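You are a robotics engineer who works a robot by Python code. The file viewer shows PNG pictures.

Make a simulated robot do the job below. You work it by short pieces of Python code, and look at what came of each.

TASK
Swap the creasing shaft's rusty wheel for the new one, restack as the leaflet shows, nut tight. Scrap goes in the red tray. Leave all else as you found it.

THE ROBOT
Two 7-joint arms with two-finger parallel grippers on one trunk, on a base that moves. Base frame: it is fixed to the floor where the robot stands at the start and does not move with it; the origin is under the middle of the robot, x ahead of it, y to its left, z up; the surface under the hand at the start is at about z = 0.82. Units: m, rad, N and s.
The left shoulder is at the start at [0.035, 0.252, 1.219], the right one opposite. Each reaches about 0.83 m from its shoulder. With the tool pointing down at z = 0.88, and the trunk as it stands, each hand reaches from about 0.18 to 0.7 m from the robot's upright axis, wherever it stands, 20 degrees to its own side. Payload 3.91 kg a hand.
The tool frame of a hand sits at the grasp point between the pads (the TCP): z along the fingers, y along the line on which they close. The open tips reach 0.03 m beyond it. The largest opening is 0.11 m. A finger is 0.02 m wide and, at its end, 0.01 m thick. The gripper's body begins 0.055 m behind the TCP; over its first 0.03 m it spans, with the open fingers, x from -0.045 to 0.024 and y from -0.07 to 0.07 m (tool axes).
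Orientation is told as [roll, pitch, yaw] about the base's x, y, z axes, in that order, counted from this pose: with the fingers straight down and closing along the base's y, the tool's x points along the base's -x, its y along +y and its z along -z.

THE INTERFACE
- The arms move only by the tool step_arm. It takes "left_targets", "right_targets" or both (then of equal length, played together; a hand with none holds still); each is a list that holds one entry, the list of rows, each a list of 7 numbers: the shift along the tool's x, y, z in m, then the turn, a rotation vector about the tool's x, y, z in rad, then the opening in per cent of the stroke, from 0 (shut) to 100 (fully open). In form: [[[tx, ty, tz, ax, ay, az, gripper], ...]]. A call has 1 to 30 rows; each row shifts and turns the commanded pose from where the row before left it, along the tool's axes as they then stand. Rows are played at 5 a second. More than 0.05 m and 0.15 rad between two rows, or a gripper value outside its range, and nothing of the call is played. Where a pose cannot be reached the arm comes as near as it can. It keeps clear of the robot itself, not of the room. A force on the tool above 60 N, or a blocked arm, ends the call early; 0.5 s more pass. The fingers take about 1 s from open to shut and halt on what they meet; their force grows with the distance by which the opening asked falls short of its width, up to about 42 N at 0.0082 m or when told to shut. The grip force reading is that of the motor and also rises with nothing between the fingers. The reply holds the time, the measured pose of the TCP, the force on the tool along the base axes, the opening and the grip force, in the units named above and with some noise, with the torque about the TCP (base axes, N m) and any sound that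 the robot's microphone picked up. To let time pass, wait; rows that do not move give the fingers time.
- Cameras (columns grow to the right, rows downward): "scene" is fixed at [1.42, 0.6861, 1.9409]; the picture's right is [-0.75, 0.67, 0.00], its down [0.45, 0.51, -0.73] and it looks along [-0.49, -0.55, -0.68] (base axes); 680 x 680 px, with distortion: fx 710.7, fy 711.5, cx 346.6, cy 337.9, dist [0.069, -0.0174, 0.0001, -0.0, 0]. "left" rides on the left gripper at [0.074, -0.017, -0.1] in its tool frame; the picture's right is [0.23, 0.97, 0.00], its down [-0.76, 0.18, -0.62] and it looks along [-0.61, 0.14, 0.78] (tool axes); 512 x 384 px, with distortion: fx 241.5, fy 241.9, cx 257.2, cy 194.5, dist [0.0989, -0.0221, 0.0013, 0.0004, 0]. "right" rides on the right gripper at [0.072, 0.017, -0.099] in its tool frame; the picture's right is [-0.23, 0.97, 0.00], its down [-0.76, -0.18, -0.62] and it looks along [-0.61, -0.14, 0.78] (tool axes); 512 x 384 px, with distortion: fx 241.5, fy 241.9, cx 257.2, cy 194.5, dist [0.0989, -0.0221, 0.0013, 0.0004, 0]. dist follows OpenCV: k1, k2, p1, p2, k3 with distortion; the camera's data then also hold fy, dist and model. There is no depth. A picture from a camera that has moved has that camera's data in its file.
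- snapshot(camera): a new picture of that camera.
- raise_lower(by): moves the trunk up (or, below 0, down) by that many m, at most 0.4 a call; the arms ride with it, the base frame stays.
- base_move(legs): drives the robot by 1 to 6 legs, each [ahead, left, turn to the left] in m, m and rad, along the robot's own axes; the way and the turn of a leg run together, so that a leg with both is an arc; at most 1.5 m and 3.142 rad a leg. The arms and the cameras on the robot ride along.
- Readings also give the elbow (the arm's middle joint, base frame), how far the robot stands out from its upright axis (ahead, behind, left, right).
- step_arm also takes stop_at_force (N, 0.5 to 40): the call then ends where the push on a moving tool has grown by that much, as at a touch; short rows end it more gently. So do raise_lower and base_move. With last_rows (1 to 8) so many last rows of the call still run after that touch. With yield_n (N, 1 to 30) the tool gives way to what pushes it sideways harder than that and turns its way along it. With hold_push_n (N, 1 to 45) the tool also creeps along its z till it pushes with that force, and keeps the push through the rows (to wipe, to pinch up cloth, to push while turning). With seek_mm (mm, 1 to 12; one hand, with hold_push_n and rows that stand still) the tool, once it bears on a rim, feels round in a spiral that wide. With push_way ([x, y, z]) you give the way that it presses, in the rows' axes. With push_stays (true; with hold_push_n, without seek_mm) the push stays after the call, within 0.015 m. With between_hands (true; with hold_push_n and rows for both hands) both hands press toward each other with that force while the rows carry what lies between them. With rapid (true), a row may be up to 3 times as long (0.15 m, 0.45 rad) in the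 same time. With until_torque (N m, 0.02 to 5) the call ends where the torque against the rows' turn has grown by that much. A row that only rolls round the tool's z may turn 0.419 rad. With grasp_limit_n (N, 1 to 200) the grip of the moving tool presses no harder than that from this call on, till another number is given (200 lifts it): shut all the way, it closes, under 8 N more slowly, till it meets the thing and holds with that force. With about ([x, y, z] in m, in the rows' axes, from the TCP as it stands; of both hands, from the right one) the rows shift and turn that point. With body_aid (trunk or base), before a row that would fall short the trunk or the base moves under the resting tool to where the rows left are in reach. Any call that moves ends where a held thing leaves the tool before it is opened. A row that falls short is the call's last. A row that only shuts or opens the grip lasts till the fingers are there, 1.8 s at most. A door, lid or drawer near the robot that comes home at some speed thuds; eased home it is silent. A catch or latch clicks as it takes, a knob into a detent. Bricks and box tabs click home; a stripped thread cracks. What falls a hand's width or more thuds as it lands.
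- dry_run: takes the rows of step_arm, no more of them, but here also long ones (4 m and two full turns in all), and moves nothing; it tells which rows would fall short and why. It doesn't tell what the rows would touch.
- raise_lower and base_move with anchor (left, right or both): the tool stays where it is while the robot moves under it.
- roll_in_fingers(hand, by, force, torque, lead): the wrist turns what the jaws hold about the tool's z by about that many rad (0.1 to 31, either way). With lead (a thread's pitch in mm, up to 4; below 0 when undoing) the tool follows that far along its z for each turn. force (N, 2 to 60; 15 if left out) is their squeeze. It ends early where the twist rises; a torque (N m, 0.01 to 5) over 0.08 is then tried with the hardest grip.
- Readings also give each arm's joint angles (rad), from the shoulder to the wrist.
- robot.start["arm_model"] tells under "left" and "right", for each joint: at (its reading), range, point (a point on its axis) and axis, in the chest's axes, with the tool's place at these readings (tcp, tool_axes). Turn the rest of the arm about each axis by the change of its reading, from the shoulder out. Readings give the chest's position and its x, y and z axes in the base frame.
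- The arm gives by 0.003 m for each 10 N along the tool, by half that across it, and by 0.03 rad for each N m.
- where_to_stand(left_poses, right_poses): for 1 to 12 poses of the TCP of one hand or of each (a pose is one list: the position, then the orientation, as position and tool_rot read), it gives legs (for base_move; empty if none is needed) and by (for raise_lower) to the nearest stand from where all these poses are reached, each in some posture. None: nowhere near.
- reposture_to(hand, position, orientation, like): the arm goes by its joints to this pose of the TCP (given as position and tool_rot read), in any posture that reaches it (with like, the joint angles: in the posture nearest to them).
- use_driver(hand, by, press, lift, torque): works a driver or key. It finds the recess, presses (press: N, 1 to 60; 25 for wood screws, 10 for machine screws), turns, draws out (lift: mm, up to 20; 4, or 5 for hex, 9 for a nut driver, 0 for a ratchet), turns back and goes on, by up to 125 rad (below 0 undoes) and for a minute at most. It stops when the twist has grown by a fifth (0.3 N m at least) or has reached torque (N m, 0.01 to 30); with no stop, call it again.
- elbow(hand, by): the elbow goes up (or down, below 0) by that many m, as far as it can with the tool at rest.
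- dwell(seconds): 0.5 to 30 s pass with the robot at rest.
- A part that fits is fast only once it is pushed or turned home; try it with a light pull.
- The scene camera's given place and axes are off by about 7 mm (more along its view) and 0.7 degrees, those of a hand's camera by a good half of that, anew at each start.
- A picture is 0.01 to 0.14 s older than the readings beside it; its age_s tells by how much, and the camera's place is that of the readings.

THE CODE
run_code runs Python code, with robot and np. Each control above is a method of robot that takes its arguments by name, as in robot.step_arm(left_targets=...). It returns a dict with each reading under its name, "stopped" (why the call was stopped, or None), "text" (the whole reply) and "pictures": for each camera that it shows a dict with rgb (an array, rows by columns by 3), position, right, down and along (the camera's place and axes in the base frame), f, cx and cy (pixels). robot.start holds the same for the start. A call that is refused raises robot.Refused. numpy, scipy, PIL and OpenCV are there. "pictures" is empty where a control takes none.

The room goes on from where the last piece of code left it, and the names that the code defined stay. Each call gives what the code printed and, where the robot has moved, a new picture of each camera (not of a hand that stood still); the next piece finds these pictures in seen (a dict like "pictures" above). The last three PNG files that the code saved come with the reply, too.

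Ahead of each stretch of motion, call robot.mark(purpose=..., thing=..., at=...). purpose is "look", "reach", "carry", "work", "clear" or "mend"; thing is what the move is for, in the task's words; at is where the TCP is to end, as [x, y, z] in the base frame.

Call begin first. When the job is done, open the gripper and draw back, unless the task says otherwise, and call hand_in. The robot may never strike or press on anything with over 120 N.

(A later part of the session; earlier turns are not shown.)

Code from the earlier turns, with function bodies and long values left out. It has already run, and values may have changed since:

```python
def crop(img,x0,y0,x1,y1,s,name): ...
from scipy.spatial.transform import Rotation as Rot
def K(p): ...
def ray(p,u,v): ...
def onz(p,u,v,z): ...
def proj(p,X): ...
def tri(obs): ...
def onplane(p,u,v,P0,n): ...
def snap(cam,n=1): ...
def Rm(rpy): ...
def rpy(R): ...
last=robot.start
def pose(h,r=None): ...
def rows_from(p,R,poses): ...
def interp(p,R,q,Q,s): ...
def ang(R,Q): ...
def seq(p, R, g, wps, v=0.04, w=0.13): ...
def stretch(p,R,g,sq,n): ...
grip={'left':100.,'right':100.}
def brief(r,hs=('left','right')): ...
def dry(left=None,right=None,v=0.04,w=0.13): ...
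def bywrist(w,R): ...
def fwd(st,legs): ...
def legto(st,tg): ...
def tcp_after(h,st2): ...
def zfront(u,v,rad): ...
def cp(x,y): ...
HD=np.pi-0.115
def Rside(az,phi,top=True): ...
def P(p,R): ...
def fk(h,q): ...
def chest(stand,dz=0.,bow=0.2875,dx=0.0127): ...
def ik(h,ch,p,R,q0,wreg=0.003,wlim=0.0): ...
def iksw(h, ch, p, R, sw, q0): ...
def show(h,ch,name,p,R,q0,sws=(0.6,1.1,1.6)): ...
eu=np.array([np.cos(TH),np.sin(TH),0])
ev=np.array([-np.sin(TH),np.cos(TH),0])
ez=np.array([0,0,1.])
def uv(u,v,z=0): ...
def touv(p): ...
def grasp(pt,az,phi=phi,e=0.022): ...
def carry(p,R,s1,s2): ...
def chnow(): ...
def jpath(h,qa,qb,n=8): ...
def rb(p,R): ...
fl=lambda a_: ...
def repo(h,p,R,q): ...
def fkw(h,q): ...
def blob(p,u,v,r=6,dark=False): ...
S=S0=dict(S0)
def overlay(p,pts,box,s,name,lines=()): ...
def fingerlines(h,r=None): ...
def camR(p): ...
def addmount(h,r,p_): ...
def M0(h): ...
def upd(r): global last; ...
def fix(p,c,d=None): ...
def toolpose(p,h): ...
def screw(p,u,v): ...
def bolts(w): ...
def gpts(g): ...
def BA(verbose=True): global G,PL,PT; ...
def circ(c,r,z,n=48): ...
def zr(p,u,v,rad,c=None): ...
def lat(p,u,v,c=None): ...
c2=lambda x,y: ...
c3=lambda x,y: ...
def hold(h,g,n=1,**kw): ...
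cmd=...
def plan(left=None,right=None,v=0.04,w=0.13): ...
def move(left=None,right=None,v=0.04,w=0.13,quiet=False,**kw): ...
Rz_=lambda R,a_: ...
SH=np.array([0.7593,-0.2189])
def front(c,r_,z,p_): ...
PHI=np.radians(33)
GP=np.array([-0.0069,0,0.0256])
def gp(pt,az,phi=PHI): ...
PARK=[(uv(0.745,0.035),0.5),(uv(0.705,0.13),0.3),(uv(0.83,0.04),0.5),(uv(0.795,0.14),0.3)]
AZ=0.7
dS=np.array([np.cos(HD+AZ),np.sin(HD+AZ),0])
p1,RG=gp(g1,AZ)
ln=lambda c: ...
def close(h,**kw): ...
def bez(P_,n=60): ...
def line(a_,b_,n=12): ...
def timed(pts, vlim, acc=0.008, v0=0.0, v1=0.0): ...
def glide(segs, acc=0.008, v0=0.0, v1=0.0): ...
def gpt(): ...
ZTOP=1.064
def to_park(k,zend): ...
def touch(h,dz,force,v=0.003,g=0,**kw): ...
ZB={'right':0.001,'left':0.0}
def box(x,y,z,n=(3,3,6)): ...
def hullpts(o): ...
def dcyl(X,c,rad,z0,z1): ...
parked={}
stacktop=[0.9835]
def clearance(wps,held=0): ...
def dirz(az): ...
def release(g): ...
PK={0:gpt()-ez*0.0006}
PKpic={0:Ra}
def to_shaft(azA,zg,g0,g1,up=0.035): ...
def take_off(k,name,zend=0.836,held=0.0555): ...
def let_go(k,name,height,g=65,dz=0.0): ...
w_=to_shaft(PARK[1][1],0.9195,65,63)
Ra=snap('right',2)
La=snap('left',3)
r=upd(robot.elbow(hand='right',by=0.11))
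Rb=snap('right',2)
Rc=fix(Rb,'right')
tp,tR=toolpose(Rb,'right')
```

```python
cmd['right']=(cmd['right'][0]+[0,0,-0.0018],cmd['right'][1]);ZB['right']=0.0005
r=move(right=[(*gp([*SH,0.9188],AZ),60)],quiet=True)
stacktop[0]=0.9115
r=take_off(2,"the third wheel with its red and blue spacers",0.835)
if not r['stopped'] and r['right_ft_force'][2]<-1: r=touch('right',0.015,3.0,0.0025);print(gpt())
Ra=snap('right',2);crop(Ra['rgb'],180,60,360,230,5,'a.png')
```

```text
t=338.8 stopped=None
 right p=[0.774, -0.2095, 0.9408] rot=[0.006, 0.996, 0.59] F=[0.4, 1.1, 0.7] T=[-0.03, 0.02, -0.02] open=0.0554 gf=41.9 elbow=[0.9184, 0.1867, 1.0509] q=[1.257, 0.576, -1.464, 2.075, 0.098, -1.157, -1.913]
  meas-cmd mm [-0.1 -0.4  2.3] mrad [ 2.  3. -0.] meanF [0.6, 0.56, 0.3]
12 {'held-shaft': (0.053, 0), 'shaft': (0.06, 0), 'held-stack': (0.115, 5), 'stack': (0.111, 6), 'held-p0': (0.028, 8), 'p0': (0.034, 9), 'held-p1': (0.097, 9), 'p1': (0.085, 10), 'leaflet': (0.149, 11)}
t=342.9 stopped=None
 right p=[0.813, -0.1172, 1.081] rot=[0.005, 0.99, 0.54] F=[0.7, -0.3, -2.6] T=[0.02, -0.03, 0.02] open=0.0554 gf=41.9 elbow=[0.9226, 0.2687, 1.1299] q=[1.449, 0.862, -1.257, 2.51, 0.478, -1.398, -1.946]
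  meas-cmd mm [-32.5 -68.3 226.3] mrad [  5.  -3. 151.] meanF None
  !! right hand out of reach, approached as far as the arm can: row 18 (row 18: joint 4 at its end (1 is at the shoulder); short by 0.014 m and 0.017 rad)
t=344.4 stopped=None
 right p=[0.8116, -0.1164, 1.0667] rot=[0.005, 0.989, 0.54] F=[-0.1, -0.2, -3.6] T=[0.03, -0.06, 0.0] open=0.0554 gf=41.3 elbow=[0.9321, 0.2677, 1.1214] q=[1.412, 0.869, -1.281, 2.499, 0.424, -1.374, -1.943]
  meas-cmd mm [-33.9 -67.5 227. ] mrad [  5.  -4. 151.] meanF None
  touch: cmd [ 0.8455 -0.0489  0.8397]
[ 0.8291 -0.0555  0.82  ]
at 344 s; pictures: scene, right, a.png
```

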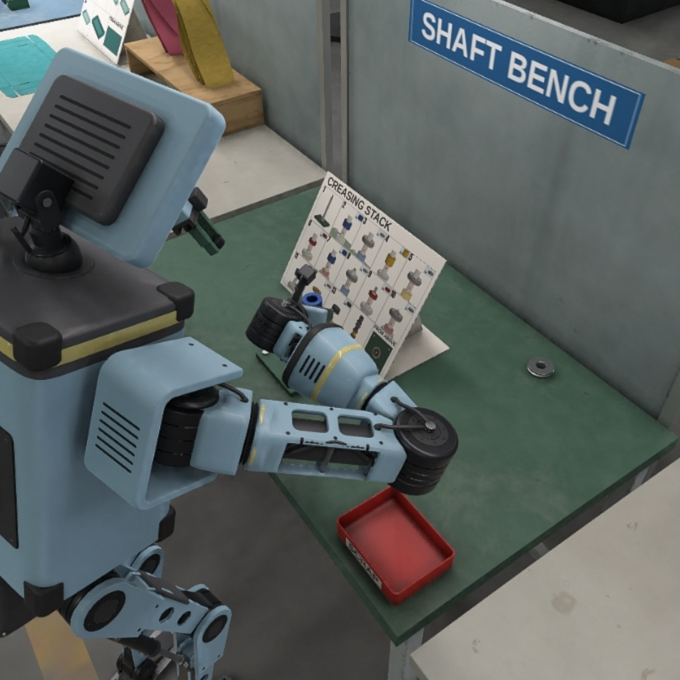

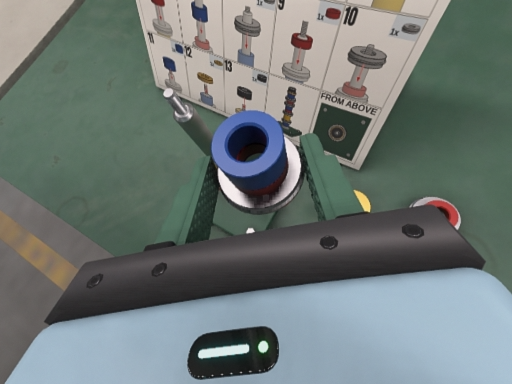

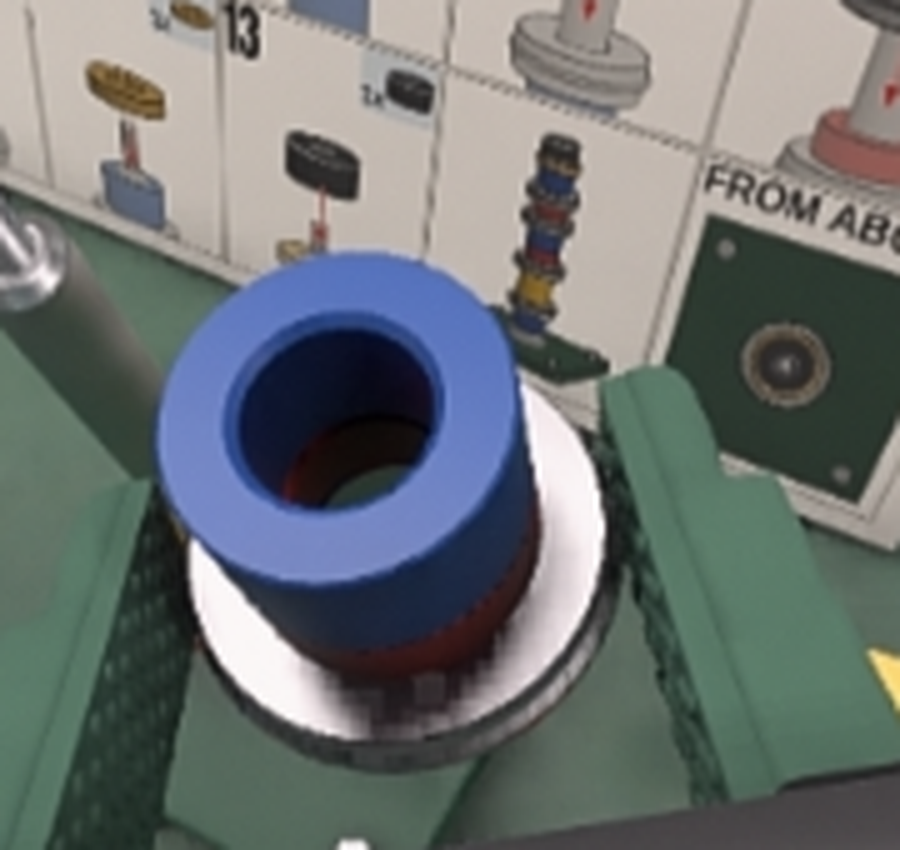

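```python
def resync(h,pic,offr=np.zeros(3),offc=np.zeros(3)):
    tp,tR=toolpose(pic,h);p,R=pose(h);print('reading',p,'camera',tp)
    cmd[h]=((p-offr+tp-offc)/2,Rot.from_matrix(np.array([R,tR])).mean().as_matrix())
_move=move
def move(left=None,right=None,v=0.04,w=0.13,quiet=False,check=True,**kw):
    rows,n=plan(left,right,v,w)
    if check and 3<n:
        rr=rows
        if n>30:
            sq=plan.sq;k=int(np.ceil(n/30));rr={h:rows_from(*cmd[h],sq[h][::-1][::k][::-1]) for h in sq}
        t=robot.dry_run(**{h+'_targets':[rr[h]] for h in rr})['text']
        if 'every row is in reach' not in t: raise RuntimeError('not moved: '+t)
    r=_move(left,right,v,w,quiet,**kw)
    if 'out of reach' in r['text']: raise RuntimeError('fell short: '+r['text'])
    return r
resync('right',Ra,np.array([-0.0007,-0.0006,0.0013]),np.array([0,-0.0003,-0.0003]))
az0=rpy(cmd['right'][1])[2]+np.pi-HD;a_=gpt();print(az0,touv(a_),a_[2])
P_,az=PARK[2];e=P_+ez*0.835
w_=glide([(bez([a_,a_-ez*0.05+(e-a_)*[.1,.1,0],e+ez*0.08,e]),0.028,(az0,az),(0,0))],acc=0.006);clearance(w_,0.0555);dry(None,w_)
```

```text
reading [ 0.8116 -0.1164  1.0667] camera [ 0.8125 -0.1165  1.0652]
0.6544882498463971 [ 0.8063 -0.0327] 1.0456308301873345
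13 {'held-shaft': (0.064, 0), 'shaft': (0.062, 0), 'held-stack': (0.092, 5), 'stack': (0.095, 6), 'held-p0': (0.028, 9), 'p0': (0.034, 10), 'held-p1': (0.097, 10), 'p1': (0.085, 11), 'leaflet': (0.149, 12)}
13 every row is in reach
at 344 s; pictures: scene
```

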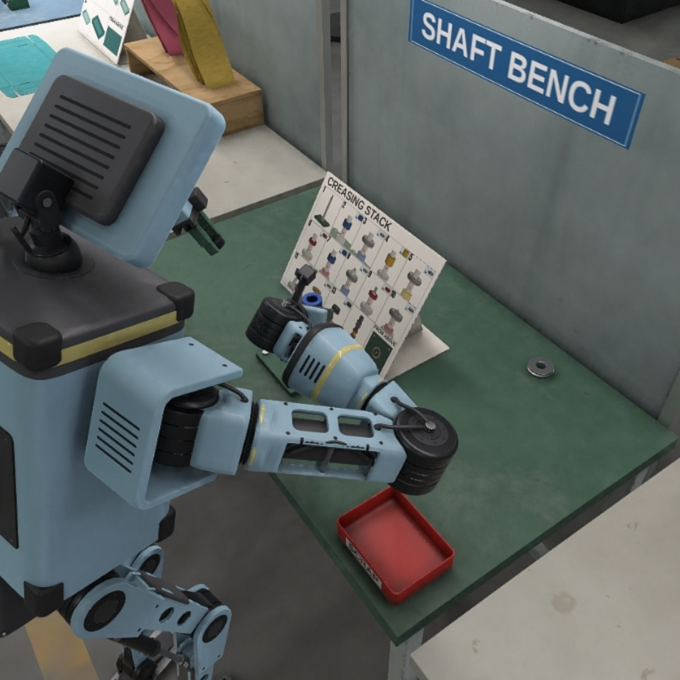

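```python
robot.mark(purpose="carry",thing="the third wheel with its red and blue spacers (to the bench)",at=fl(w_[-1][0]-ez*0.009))
r=move(right=w_)
if not r['stopped'] and r['right_ft_force'][2]<-1: r=touch('right',0.015,3.0,0.0025);print(gpt())
Ra=snap('right',2);crop(Ra['rgb'],180,60,360,230,5,'a.png')
```

```text
t=347.3 stopped=None
 right p=[0.8444, -0.0493, 0.8548] rot=[-0.007, 0.996, 0.384] F=[-0.6, -1.5, -2.7] T=[0.02, -0.07, 0.0] open=0.0554 gf=42.0 elbow=[1.0193, 0.3088, 1.0416] q=[0.906, 0.974, -1.52, 2.272, -0.365, -1.115, -1.62]
  meas-cmd mm [-1.1 -0.4  0.1] mrad [-4. -0.  5.] meanF None
t=348.9 stopped=stopped in row 6 (right hand): the force on the tool changed by as much as was asked; the commanded pose now lies on the row's line, as far along as the tool got
 right p=[0.8442, -0.0498, 0.8465] rot=[-0.003, 0.997, 0.383] F=[0.0, 1.1, -2.8] T=[0.01, -0.05, 0.04] open=0.0554 gf=41.8 elbow=[1.0189, 0.306, 1.0398] q=[0.892, 0.967, -1.522, 2.25, -0.382, -1.103, -1.609]
  meas-cmd mm [0. 0. 0.] mrad [0. 0. 0.] meanF None
  !! stopped in row 6 (right hand): the force on the tool changed by as much as was asked; the commanded pose now lies on the row's line, as far along as the tool got
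  touch: cmd [ 0.8455 -0.0489  0.846 ]
[ 0.8291 -0.0555  0.8263]
at 349 s; pictures: scene, right, a.png
```

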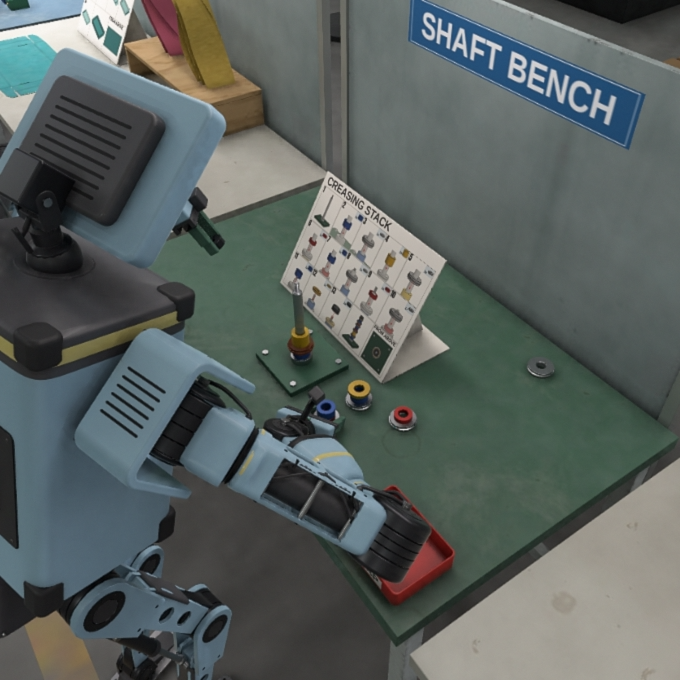

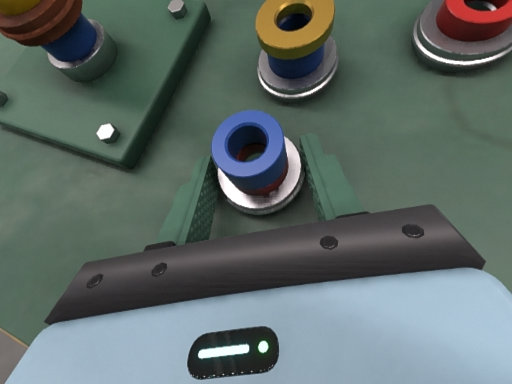

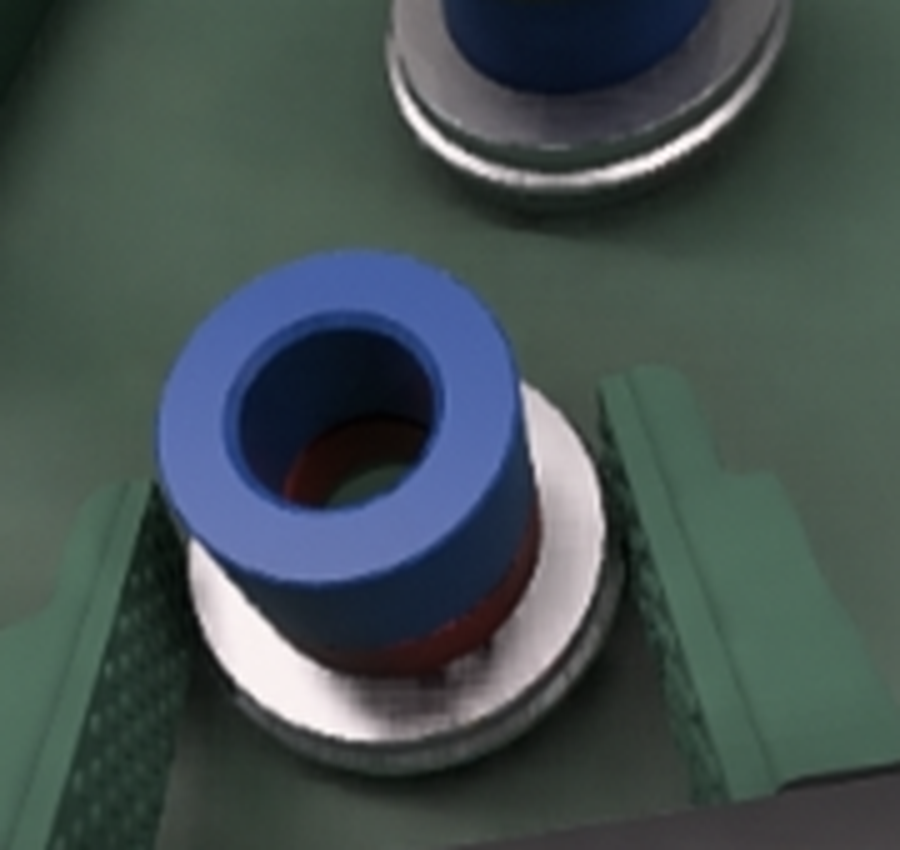

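```python
let_go(2,"the third wheel with its red and blue spacers",0.047,dz=0.0004)
stacktop[0]=0.8815
w_=to_shaft(PARK[2][1],0.8935,65,48,up=0.05);clearance(w_)
robot.mark(purpose="reach",thing="the yellow spacer",at=fl(w_[-1][0]))
r=move(right=w_+[w_[-1]])
Ra=snap('right',2);La=snap('left',3);Rc=fix(Ra,'right')
overlay(Rc,[],(130,0,360,230),4.5,'a.png',[circ(SH,.019,.9115),front(SH,.0265,.8815,Rc),circ(gpt(),.019,gpt()[2]+0.018)]);crop(La['rgb'],20,20,230,210,5,'b.png')
tp,tR=toolpose(Ra,'right');print('cam-derived - cmd',((tp-cmd['right'][0])*1000).round(1),(Rot.from_matrix(tR@cmd['right'][1].T).as_rotvec()*1000).round(1))
```

```text
13 {'shaft': (0.016, 12), 'stack': (0.006, 11), 'p0': (0.035, 0), 'p1': (0.078, 0), 'p2': (0.007, 0), 'leaflet': (0.103, 12)}
t=352.6 stopped=None
 right p=[0.7733, -0.209, 0.9153] rot=[-0.006, 1.0, 0.58] F=[-0.3, -0.1, -0.4] T=[0.02, 0.0, -0.02] open=0.0525 gf=0.1 elbow=[0.9283, 0.1832, 1.0326] q=[1.182, 0.571, -1.45, 2.03, 0.028, -1.107, -1.915]
  meas-cmd mm [-0.8  0.1  2.1] mrad [-6.  3.  0.] meanF None
cam-derived - cmd [ 1.4  0.2 -0.3] [-5.7  5.   0.9]
at 353 s; pictures: scene, right, a.png, b.png
```

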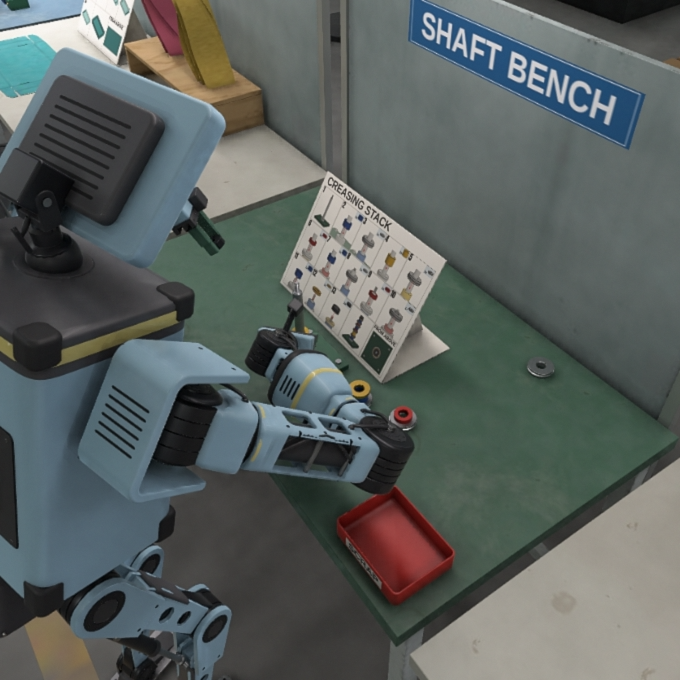

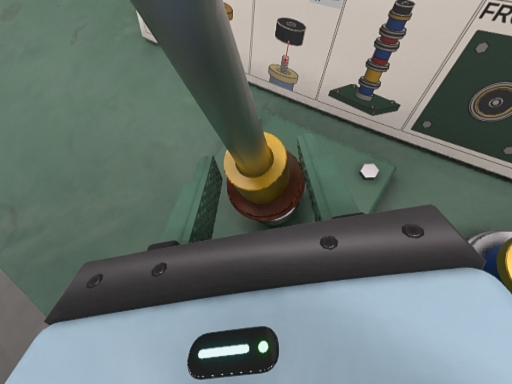

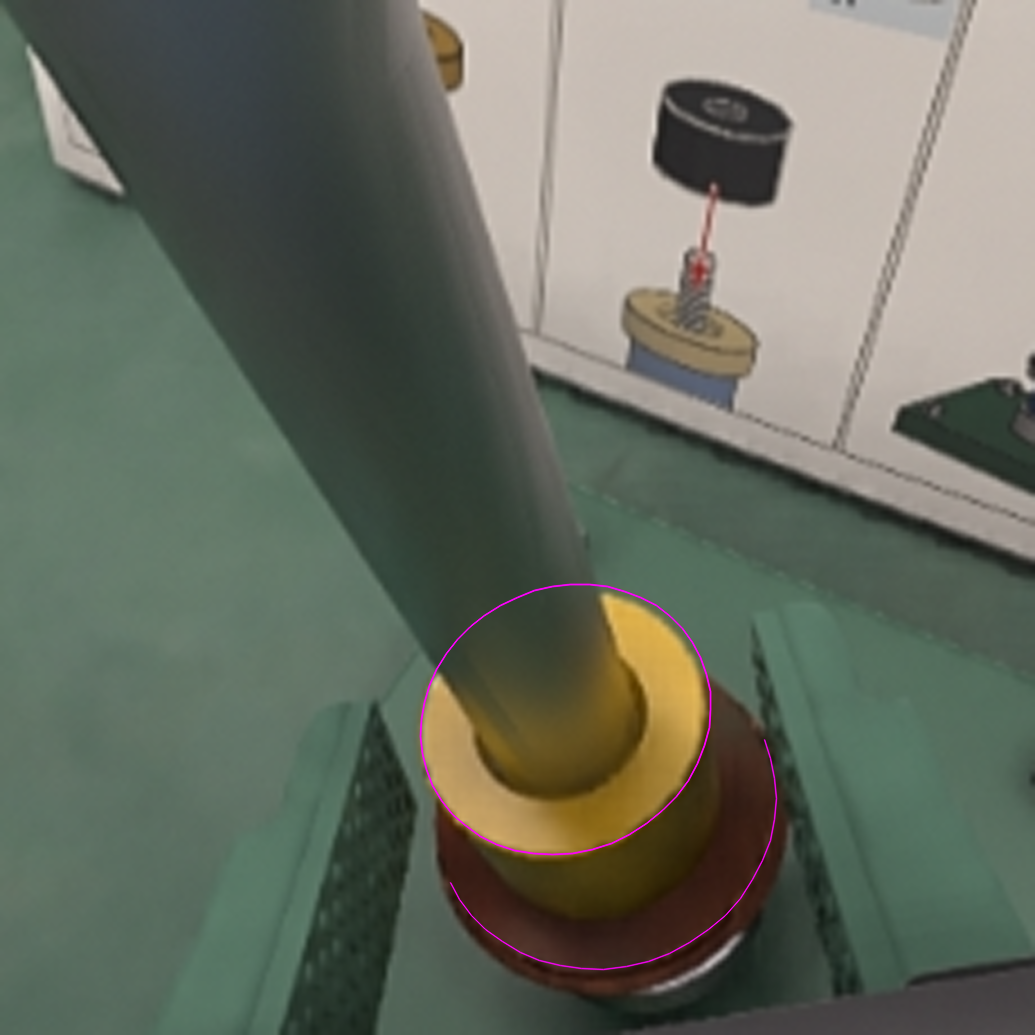

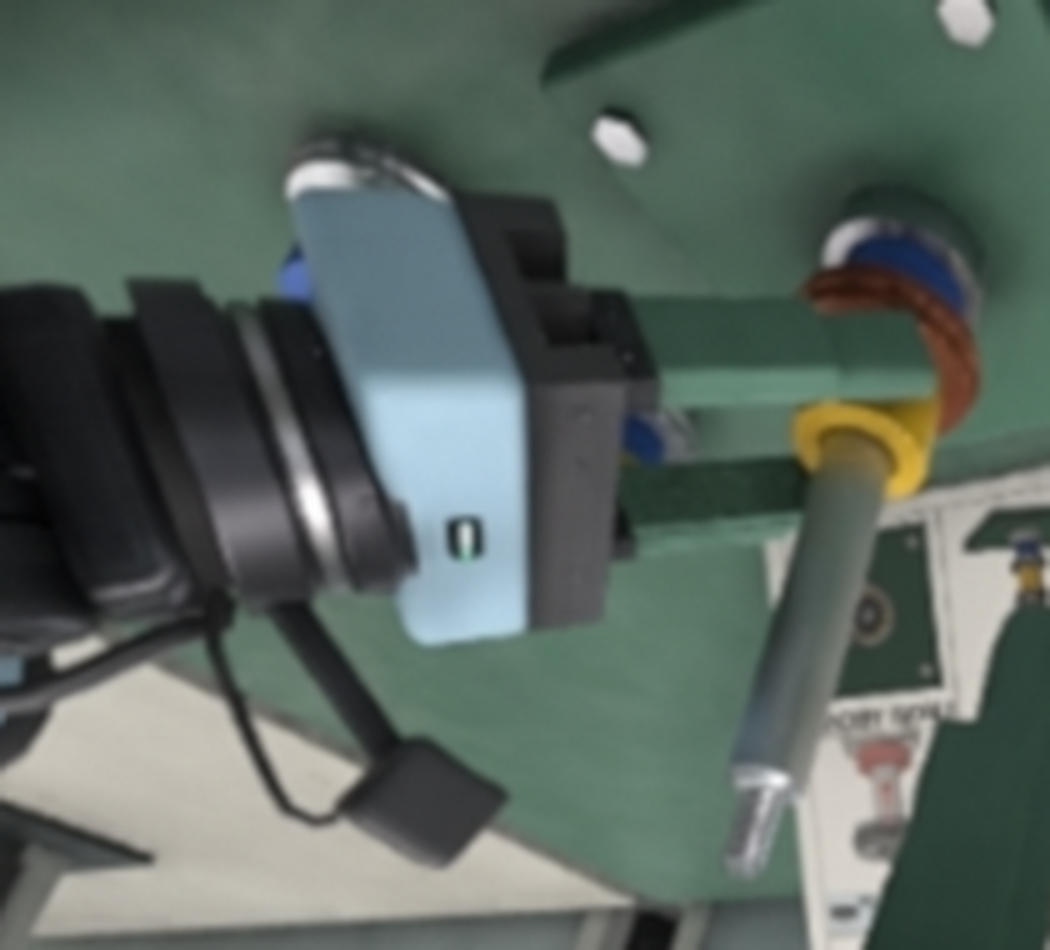

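```python
def arc_pts(e,ztop):
    top=np.array([*SH,ztop]);m=uv(0.768,-0.07,ztop+0.008)
    c=uv(min(0.765,touv(e)[0]),touv(e)[1]*0.7-0.01,ztop-0.01)
    return np.vstack([bez([top-ez*0.004,top+ez*0.01,m-ev*0.035,m],15),bez([m,c,e+ez*0.11,e])[1:]])
def to_park(k,zend,ztop=ZTOP):
    P_,az=PARK[k];a_=gpt();top=np.array([*SH,ztop]);e=P_+ez*zend
    return glide([(line(a_,top-ez*0.004),0.012,(AZ,AZ),(0,0)),(arc_pts(e,ztop),0.032,(AZ,az),(0,0))],acc=0.006)
PARK[3]=(uv(0.785,0.145),0.3)
w_=to_park(3,0.840,1.069);clearance(w_[-16:],0.037);t=dry(None,w_[::-1][::2][::-1],v=0.1,w=0.3)
if 'every row' in t:
    r=close('right');F_=np.array(r['right_mean force'])
    assert abs(r['right_opening']-0.037)<0.003 and np.linalg.norm(F_[:2])<5
    robot.mark(purpose="carry",thing="the yellow spacer (off the shaft, to the bench)",at=fl(w_[-1][0]-ez*0.009))
    r=move(right=w_)
    if not r['stopped']: r=touch('right',0.016,3.0,0.0025);print(gpt())
    Ra=snap('right',2);crop(Ra['rgb'],180,60,360,230,5,'a.png')
```

```text
16 {'held-shaft': (0.024, 0), 'shaft': (0.025, 0), 'held-stack': (0.188, 0), 'stack': (0.189, 2), 'held-p0': (0.068, 12), 'p0': (0.057, 13), 'held-p1': (0.034, 15), 'p1': (0.039, 15), 'held-p2': (0.066, 12), 'p2': (0.045, 15), 'leaflet': (0.181, 4)}
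21 right hand would fall short: row 14, 15 (row 14: joint 4 at its end (1 is at the shoulder); short by 0.017 m and 0.017 rad; another posture of the arm reaches the last pose; with body_aid the robot looks for a place from which the rows are in reach)
at 353 s; pictures: scene
```

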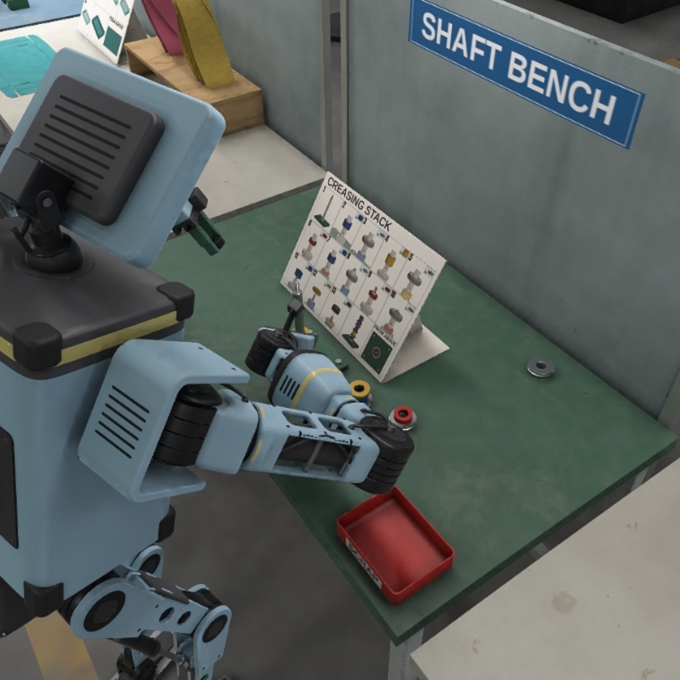

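```python
def wdist(wps):
    c=chnow();sh=c[0]+c[1]@[0.02,-0.252,0];return np.array([np.linalg.norm(w[0]-w[1][:,2]*0.19-sh) for w in wps])
q=np.array(last['right_joint angles']);
for q4 in (2.513,2.4,0.5): q[3]=q4;pts=fk('right',q)[2];print(q4,np.linalg.norm(pts[5]-pts[1]))
def arc_pts(e,ztop):
    top=np.array([*SH,ztop]);m=uv(0.768,-0.085,ztop+0.004)
    m2=uv(0.765,-0.02,0.99);
    return np.vstack([bez([top-ez*0.004,top+ez*0.008,m-ev*0.02+ez*0.004,m],12),bez([m,m+ev*0.03-ez*0.008,m2-ev*0.015+ez*0.03,m2],20)[1:],bez([m2,m2+ev*0.03-ez*0.06,e+ez*0.09,e])[1:]])
w_=to_park(3,0.840,1.069);clearance(w_[-17:],0.037);print(wdist(w_).round(3));t=dry(None,w_[::-1][::2][::-1],v=0.1,w=0.3)
if 'every row' in t:
    r=close('right');F_=np.array(r['right_mean force'])
    assert abs(r['right_opening']-0.037)<0.003 and np.linalg.norm(F_[:2])<5
    robot.mark(purpose="carry",thing="the yellow spacer (off the shaft, to the bench)",at=fl(w_[-1][0]-ez*0.009))
    r=move(right=w_)
    if not r['stopped']: r=touch('right',0.016,3.0,0.0025);print(gpt())
    Ra=snap('right',2);crop(Ra['rgb'],180,60,360,230,5,'a.png')
```

```text
2.513 0.2561627742035435
2.4 0.2889035727210984
0.5 0.6349925851508293
17 {'held-shaft': (0.013, 0), 'shaft': (0.015, 0), 'held-stack': (0.114, 7), 'stack': (0.109, 7), 'held-p0': (0.051, 11), 'p0': (0.051, 11), 'held-p1': (0.034, 16), 'p1': (0.039, 16), 'held-p2': (0.049, 11), 'p2': (0.044, 12), 'leaflet': (0.135, 8)}
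[0.388 0.383 0.377 0.372 0.367 0.362 0.358 0.354 0.35  0.347 0.344 0.342 0.34  0.338 0.337 0.333 0.325 0.312 0.302 0.299 0.301 0.3   0.296 0.291 0.288 0.29
 0.297 0.308 0.318 0.326 0.329]
21 every row is in reach
t=353.8 stopped=None
 right p=[0.7733, -0.2089, 0.9153] rot=[-0.006, 1.0, 0.58] F=[0.1, -0.4, 0.7] T=[0.01, 0.0, 0.0] open=0.0364 gf=42.2 elbow=[0.9283, 0.1832, 1.0326] q=[1.182, 0.571, -1.45, 2.03, 0.028, -1.105, -1.915]
  meas-cmd mm [-0.8  0.2  2.1] mrad [-6.  3.  0.] meanF [0.04, 0.08, 0.06]
t=361.0 stopped=None
 right p=[0.8119, 0.057, 0.8602] rot=[0.004, 0.999, 0.186] F=[-0.1, -0.4, -0.7] T=[0.0, 0.01, 0.03] open=0.0363 gf=42.4 elbow=[1.0548, 0.3552, 1.0925] q=[0.812, 1.197, -1.377, 2.255, -0.353, -1.042, -1.477]
  meas-cmd mm [-2.  -0.2  0.5] mrad [ 1.  4. -2.] meanF None
t=362.8 stopped=stopped in row 7 (right hand): the force on the tool changed by as much as was asked; the commanded pose now lies on the row's line, as far along as the tool got
 right p=[0.8118, 0.0563, 0.8514] rot=[0.002, 1.001, 0.186] F=[0.2, -0.4, -0.1] T=[-0.03, -0.04, 0.03] open=0.0363 gf=41.9 elbow=[1.0529, 0.3513, 1.0855] q=[0.799, 1.182, -1.379, 2.227, -0.375, -1.03, -1.464]
  meas-cmd mm [0. 0. 0.] mrad [0. 0. 0.] meanF None
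  !! stopped in row 7 (right hand): the force on the tool changed by as much as was asked; the commanded pose now lies on the row's line, as far along as the tool got
  touch: cmd [0.8139 0.0572 0.8509]
[0.7965 0.054  0.8312]
at 363 s; pictures: scene, right, a.png
```

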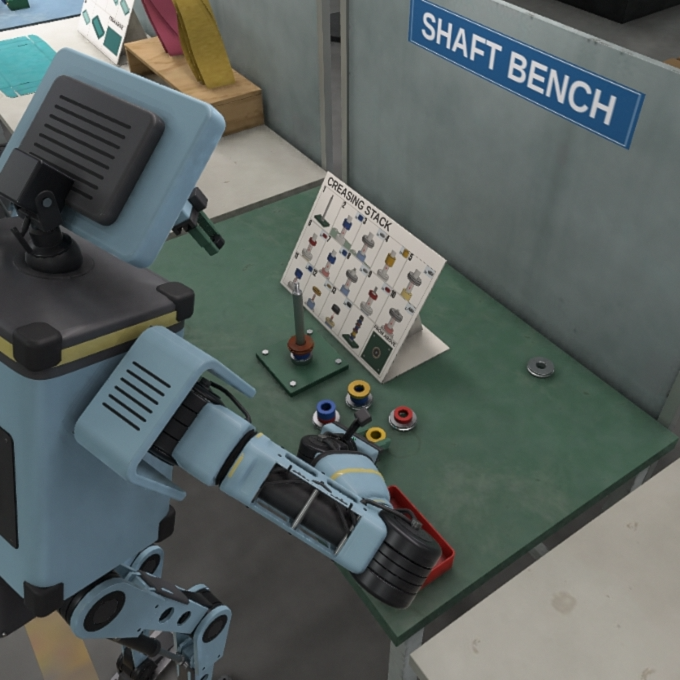

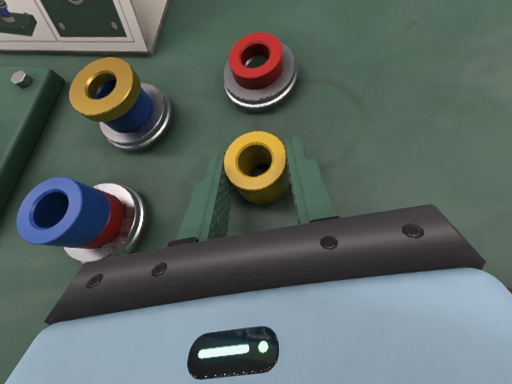

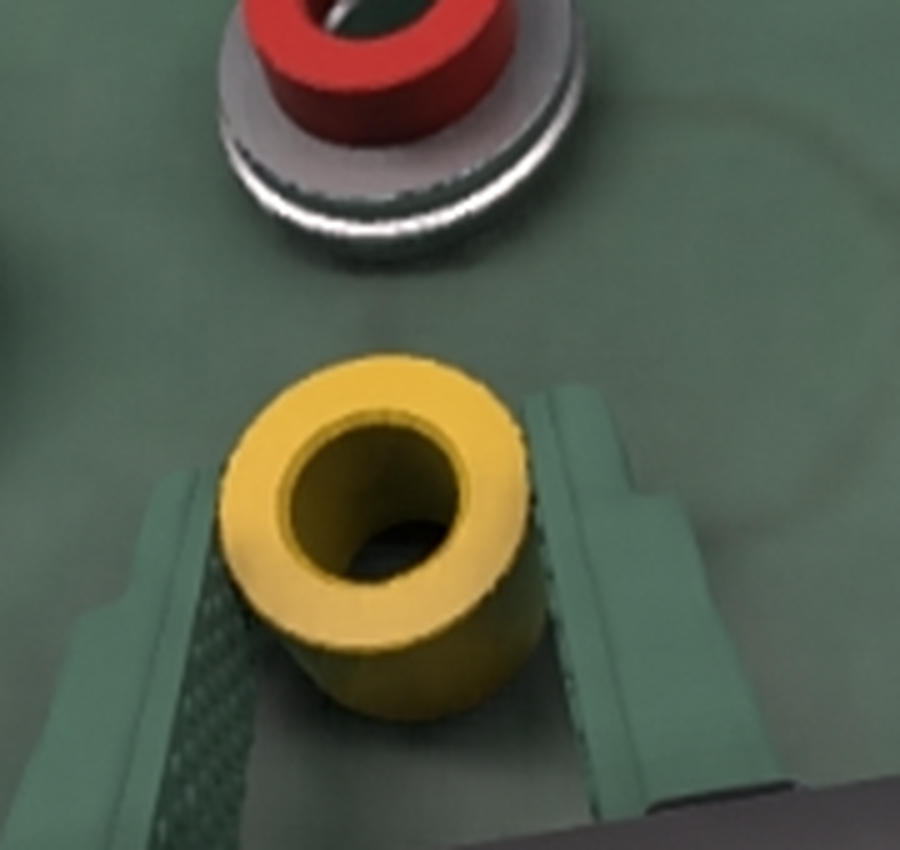

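```python
let_go(3,"the yellow spacer",0.031,g=48,dz=0.0003)
stacktop[0]=0.8815
a_=gpt();G_=np.array([*SH,0.8748]);m=G_-dS*0.04+ez*0.006;b_=a_+ez*0.04-dirz(0.3)*0.005
w_=glide([(line(a_,b_),0.025,(0.3,0.3),(48,50)),(bez([b_,b_+ez*0.07-ev*0.02,m-dS*0.05+ez*0.06,m]),0.04,(0.3,AZ),(50,72)),(line(m,G_),0.016,(AZ,AZ),(72,63))],acc=0.009)
old=parked[3];parked[3]=(old[0],0.0);clearance(w_);parked[3]=old;print(wdist(w_).round(3))
print([round(dcyl(w[0]+hullpts(w[2]*.0011)@w[1].T,PK[3],.019,.82,.851).min(),3) for w in w_[:6]])
robot.mark(purpose="reach",thing="the rusty wheel",at=fl(w_[-1][0]))
r=move(right=w_+[w_[-1]])
Ra=snap('right',2);La=snap('left',3);Rc=fix(Ra,'right')
overlay(Rc,[],(130,0,360,230),4.5,'a.png',[circ(SH,.0265,.8815)]);crop(La['rgb'],20,20,230,210,5,'b.png')
tp,tR=toolpose(Ra,'right');print('cam-derived - cmd',((tp-cmd['right'][0])*1000).round(1),(Rot.from_matrix(tR@cmd['right'][1].T).as_rotvec()*1000).round(1))
Sc=fix(S0,'scene')
for zt_ in (0.855,0.865): print('tray',[touv(onz(Sc,*x,zt_)).round(3) for x in [(336,521),(393,484),(456,553),(396,597)]])
crop(S0['rgb'],325,475,465,615,6,'c.png')
```

```text
15 {'shaft': (0.025, 14), 'stack': (0.006, 14), 'p0': (0.052, 0), 'p1': (0.041, 0), 'p2': (0.038, 3), 'p3': (0.01, 0), 'leaflet': (0.089, 14)}
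[0.332 0.32  0.302 0.285 0.273 0.27  0.275 0.287 0.307 0.331 0.353 0.369 0.383 0.395 0.4  ]
[np.float64(0.008), np.float64(0.008), np.float64(0.017), np.float64(0.038), np.float64(0.055), np.float64(0.07)]
t=367.1 stopped=None
 right p=[0.7726, -0.2092, 0.8967] rot=[0.002, 0.998, 0.585] F=[-0.1, 0.0, 1.0] T=[-0.01, 0.01, 0.01] open=0.0687 gf=0.0 elbow=[0.9398, 0.1859, 1.0148] q=[1.101, 0.557, -1.407, 1.984, -0.014, -1.072, -1.955]
  meas-cmd mm [-1.5 -0.1  2.2] mrad [-1.  3. -2.] meanF None
cam-derived - cmd [-0.2  1.1 -0. ] [-0.8  5.8 -3.4]
tray [array([0.956, 0.262]), array([0.828, 0.259]), array([0.826, 0.427]), array([0.955, 0.43 ])]
tray [array([0.959, 0.268]), array([0.832, 0.264]), array([0.831, 0.431]), array([0.959, 0.434])]
at 367 s; pictures: scene, right, a.png, b.png, c.png
```

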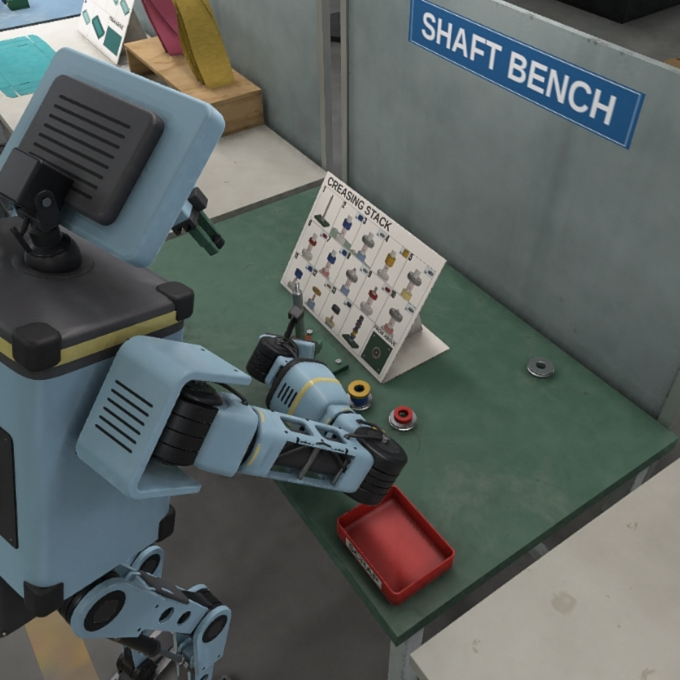

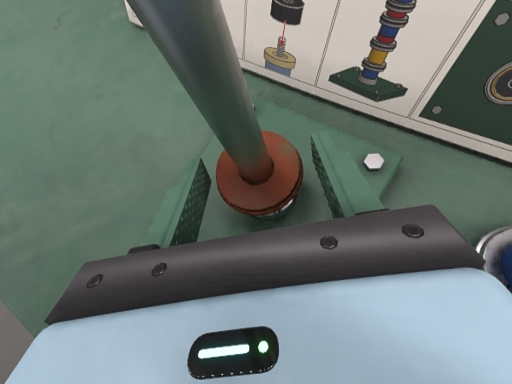

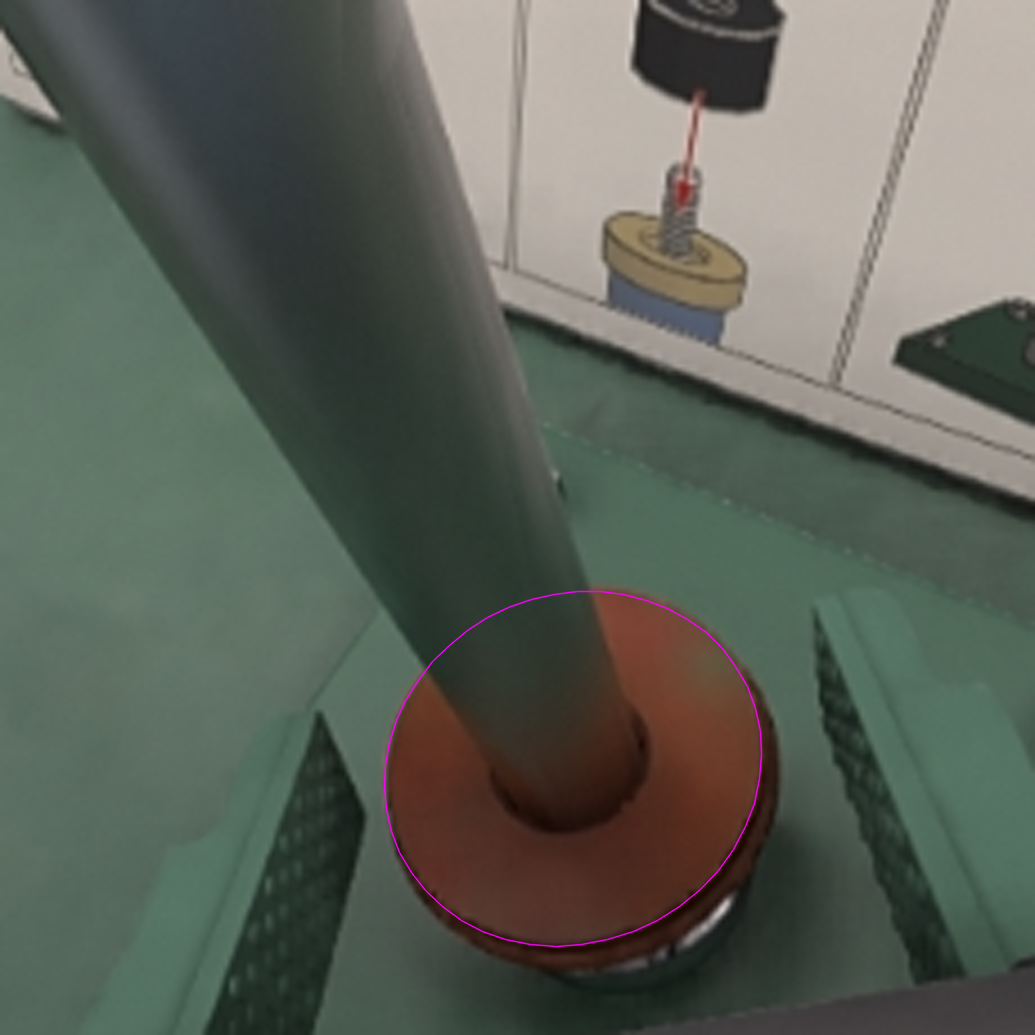

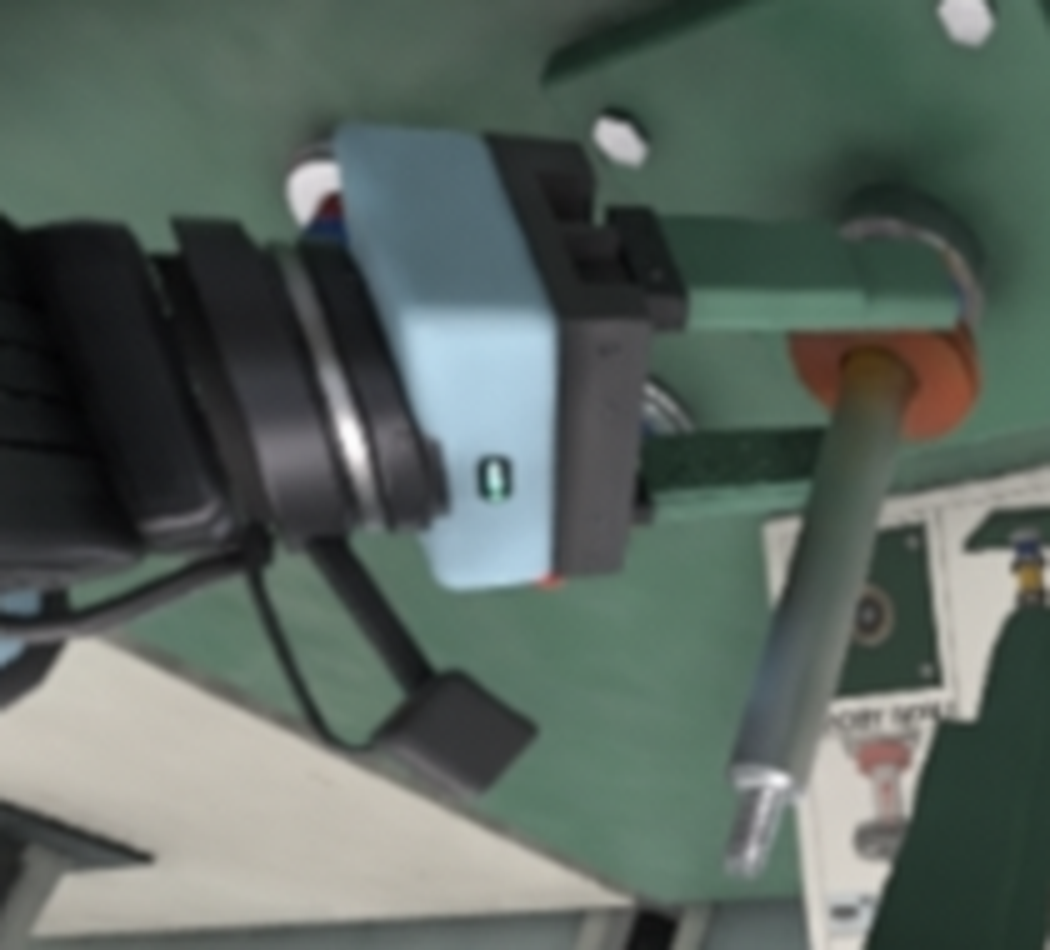

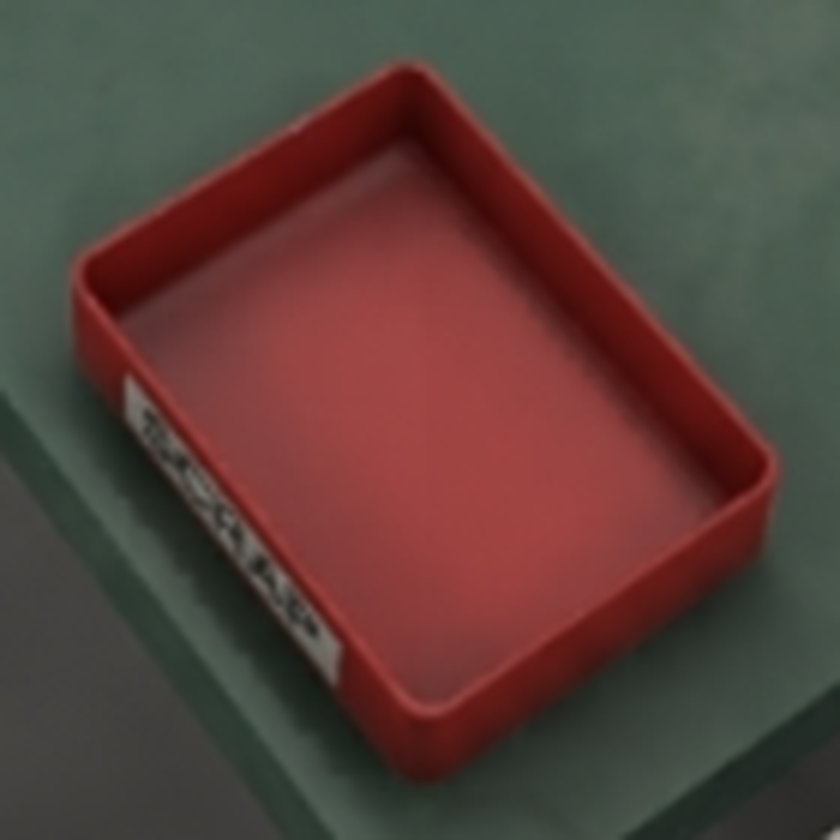

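```python
TRAY=uv(0.878,0.338,0.848);PHT=np.radians(50);AZT=0.5
a_=gpt();top=np.array([*SH,ZTOP]);m=uv(0.768,-0.085,ZTOP+0.004);m2=uv(0.762,-0.02,0.99);m3=uv(0.785,0.2,0.915)
seg2=np.vstack([bez([top-ez*0.004,top+ez*0.008,m-ev*0.02+ez*0.004,m],12),bez([m,m+ev*0.03-ez*0.008,m2-ev*0.015+ez*0.03,m2],20)[1:],bez([m2,m2+ev*0.03-ez*0.06,m3-ev*0.09-eu*0.03,m3])[1:]])
seg3=bez([m3,m3+ev*0.06+eu*0.02,TRAY+ez*0.085,TRAY])
w_=glide([(line(a_,top-ez*0.004),0.014,(AZ,AZ),(0,0)),(seg2,0.036,(AZ,0.55),(0,0)),(seg3,0.03,(0.55,AZT),(0,0),(PHI,PHT))],acc=0.008)
def trayclear(wps,held=0.057):
    out=[]
    for w in wps:
        g_=w[0]+w[1]@GP;Rw=w[1]@RG.T;X=np.vstack([w[0]+hullpts(max(held,w[2]*.0011))@w[1].T]+([g_+circ([0,0],.0285,z,24)@Rw.T for z in (-.007,.007)] if held else []))
        U=np.stack([X@eu,X@ev,X[:,2]],1);du=np.abs(U[:,0]-0.8925)-0.0645;dv_=np.abs(U[:,1]-0.345)-0.085
        sd=np.where((du<0)&(dv_<0),np.maximum(du,dv_),np.hypot(np.maximum(du,0),np.maximum(dv_,0)))
        out.append(np.hypot(np.abs(sd),np.maximum(U[:,2]-0.858,0)).min())
    return np.round(out,3)
stacktop[0]=0.8675
clearance(w_[-18:],0.057);print(wdist(w_).round(3),trayclear(w_[-12:]));t=dry(None,w_[::-1][::2][::-1],v=0.1,w=0.3)
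if 'every row' in t and trayclear(w_[-12:]).min()>0.008:
    r=close('right');F_=np.array(r['right_mean force'])
    assert abs(r['right_opening']-0.0555)<0.003 and np.linalg.norm(F_[:2])<5
    robot.mark(purpose="carry",thing="the rusty wheel (off the shaft, into the red tray)",at=fl(w_[-1][0]-ez*0.01))
    r=move(right=w_)
    Ra=snap('right',2)
```

```text
18 {'held-shaft': (0.05, 0), 'shaft': (0.038, 0), 'held-stack': (0.118, 2), 'stack': (0.116, 2), 'held-p0': (0.057, 5), 'p0': (0.06, 5), 'held-p1': (0.064, 7), 'p1': (0.069, 6), 'held-p2': (0.057, 5), 'p2': (0.056, 5), 'held-p3': (0.057, 8), 'p3': (0.059, 8), 'leaflet': (0.126, 2)}
[0.397 0.391 0.384 0.377 0.371 0.365 0.36  0.355 0.351 0.347 0.344 0.341 0.339 0.337 0.332 0.323 0.309 0.303 0.305 0.308 0.308 0.307 0.305 0.303 0.303 0.303
 0.302 0.299 0.296 0.295 0.298 0.307 0.317 0.324 0.327] [0.101 0.078 0.069 0.057 0.053 0.053 0.044 0.033 0.022 0.021 0.017 0.017]
26 every row is in reach
t=368.1 stopped=None
 right p=[0.7733, -0.2103, 0.896] rot=[0.002, 0.996, 0.584] F=[0.5, -1.3, -0.4] T=[-0.02, 0.0, 0.03] open=0.0556 gf=41.8 elbow=[0.9421, 0.1836, 1.0132] q=[1.101, 0.557, -1.407, 1.988, -0.01, -1.072, -1.955]
  meas-cmd mm [-0.8 -1.2  1.5] mrad [ 0.  2. -3.] meanF [1.03, -0.42, 0.16]
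t=376.0 stopped=None
 right p=[0.919, 0.2387, 0.8698] rot=[0.002, 0.701, 0.388] F=[0.4, 0.0, -2.7] T=[0.04, 0.0, 0.03] open=0.0556 gf=41.6 elbow=[1.16, 0.3993, 1.2736] q=[0.796, 1.852, -1.569, 2.257, -0.62, -0.319, -1.173]
  meas-cmd mm [-2.3 -0.5 -2.2] mrad [0. 3. 2.] meanF None
at 376 s; pictures: scene, right
```

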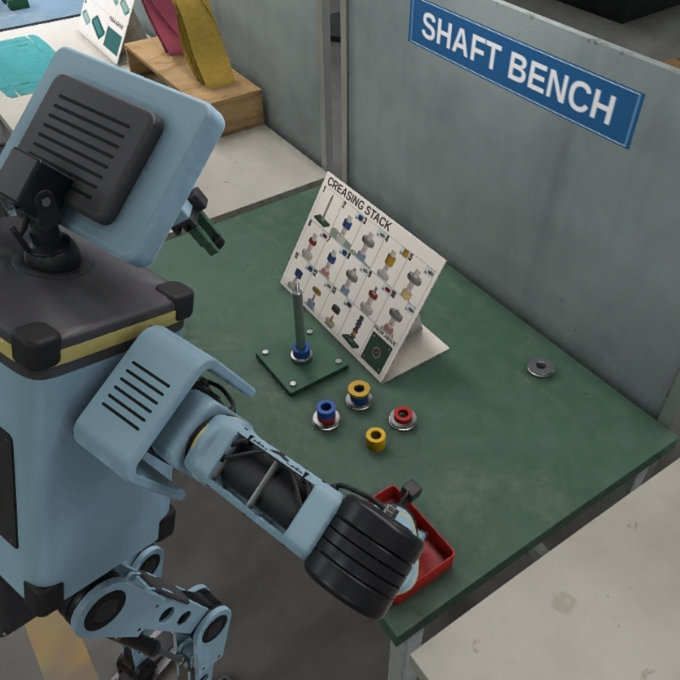

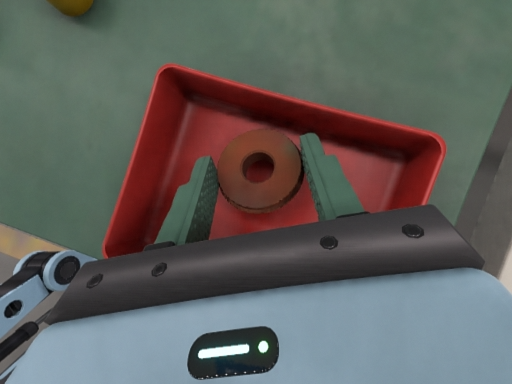

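```python
r=touch('right',0.016,2.5,0.0025);print(gpt(),trayclear([(*cmd['right'],63)],0))
robot.mark(purpose="clear",thing="the rusty wheel",at=fl(cmd['right'][0]))
p,R=cmd['right'];grip['right']=52
r=move(right=[(p,R,54),(p,R,58),(p,R,63)])
```

```text
t=377.7 stopped=stopped in row 6 (right hand): the force on the tool changed by as much as was asked; the commanded pose now lies on the row's line, as far along as the tool got
 right p=[0.9186, 0.2391, 0.8629] rot=[0.002, 0.701, 0.387] F=[1.6, -0.7, -2.4] T=[0.02, -0.01, 0.02] open=0.0556 gf=42.3 elbow=[1.1547, 0.4036, 1.2652] q=[0.799, 1.827, -1.583, 2.238, -0.637, -0.326, -1.161]
  meas-cmd mm [0. 0. 0.] mrad [0. 0. 0.] meanF None
  !! stopped in row 6 (right hand): the force on the tool changed by as much as was asked; the commanded pose now lies on the row's line, as far along as the tool got
  touch: cmd [0.9213 0.2392 0.8624]
[0.911  0.235  0.8384] [0.014]
t=378.6 stopped=None
 right p=[0.92, 0.2376, 0.8625] rot=[0.002, 0.701, 0.387] F=[-0.4, 0.5, 0.2] T=[-0.04, -0.01, -0.02] open=0.0693 gf=0.1 elbow=[1.1547, 0.4036, 1.2652] q=[0.798, 1.827, -1.583, 2.241, -0.635, -0.33, -1.162]
  meas-cmd mm [-1.3 -1.6  0.1] mrad [0. 3. 1.] meanF [0.05, 0.0, -0.39]
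at 379 s; pictures: scene, right
```

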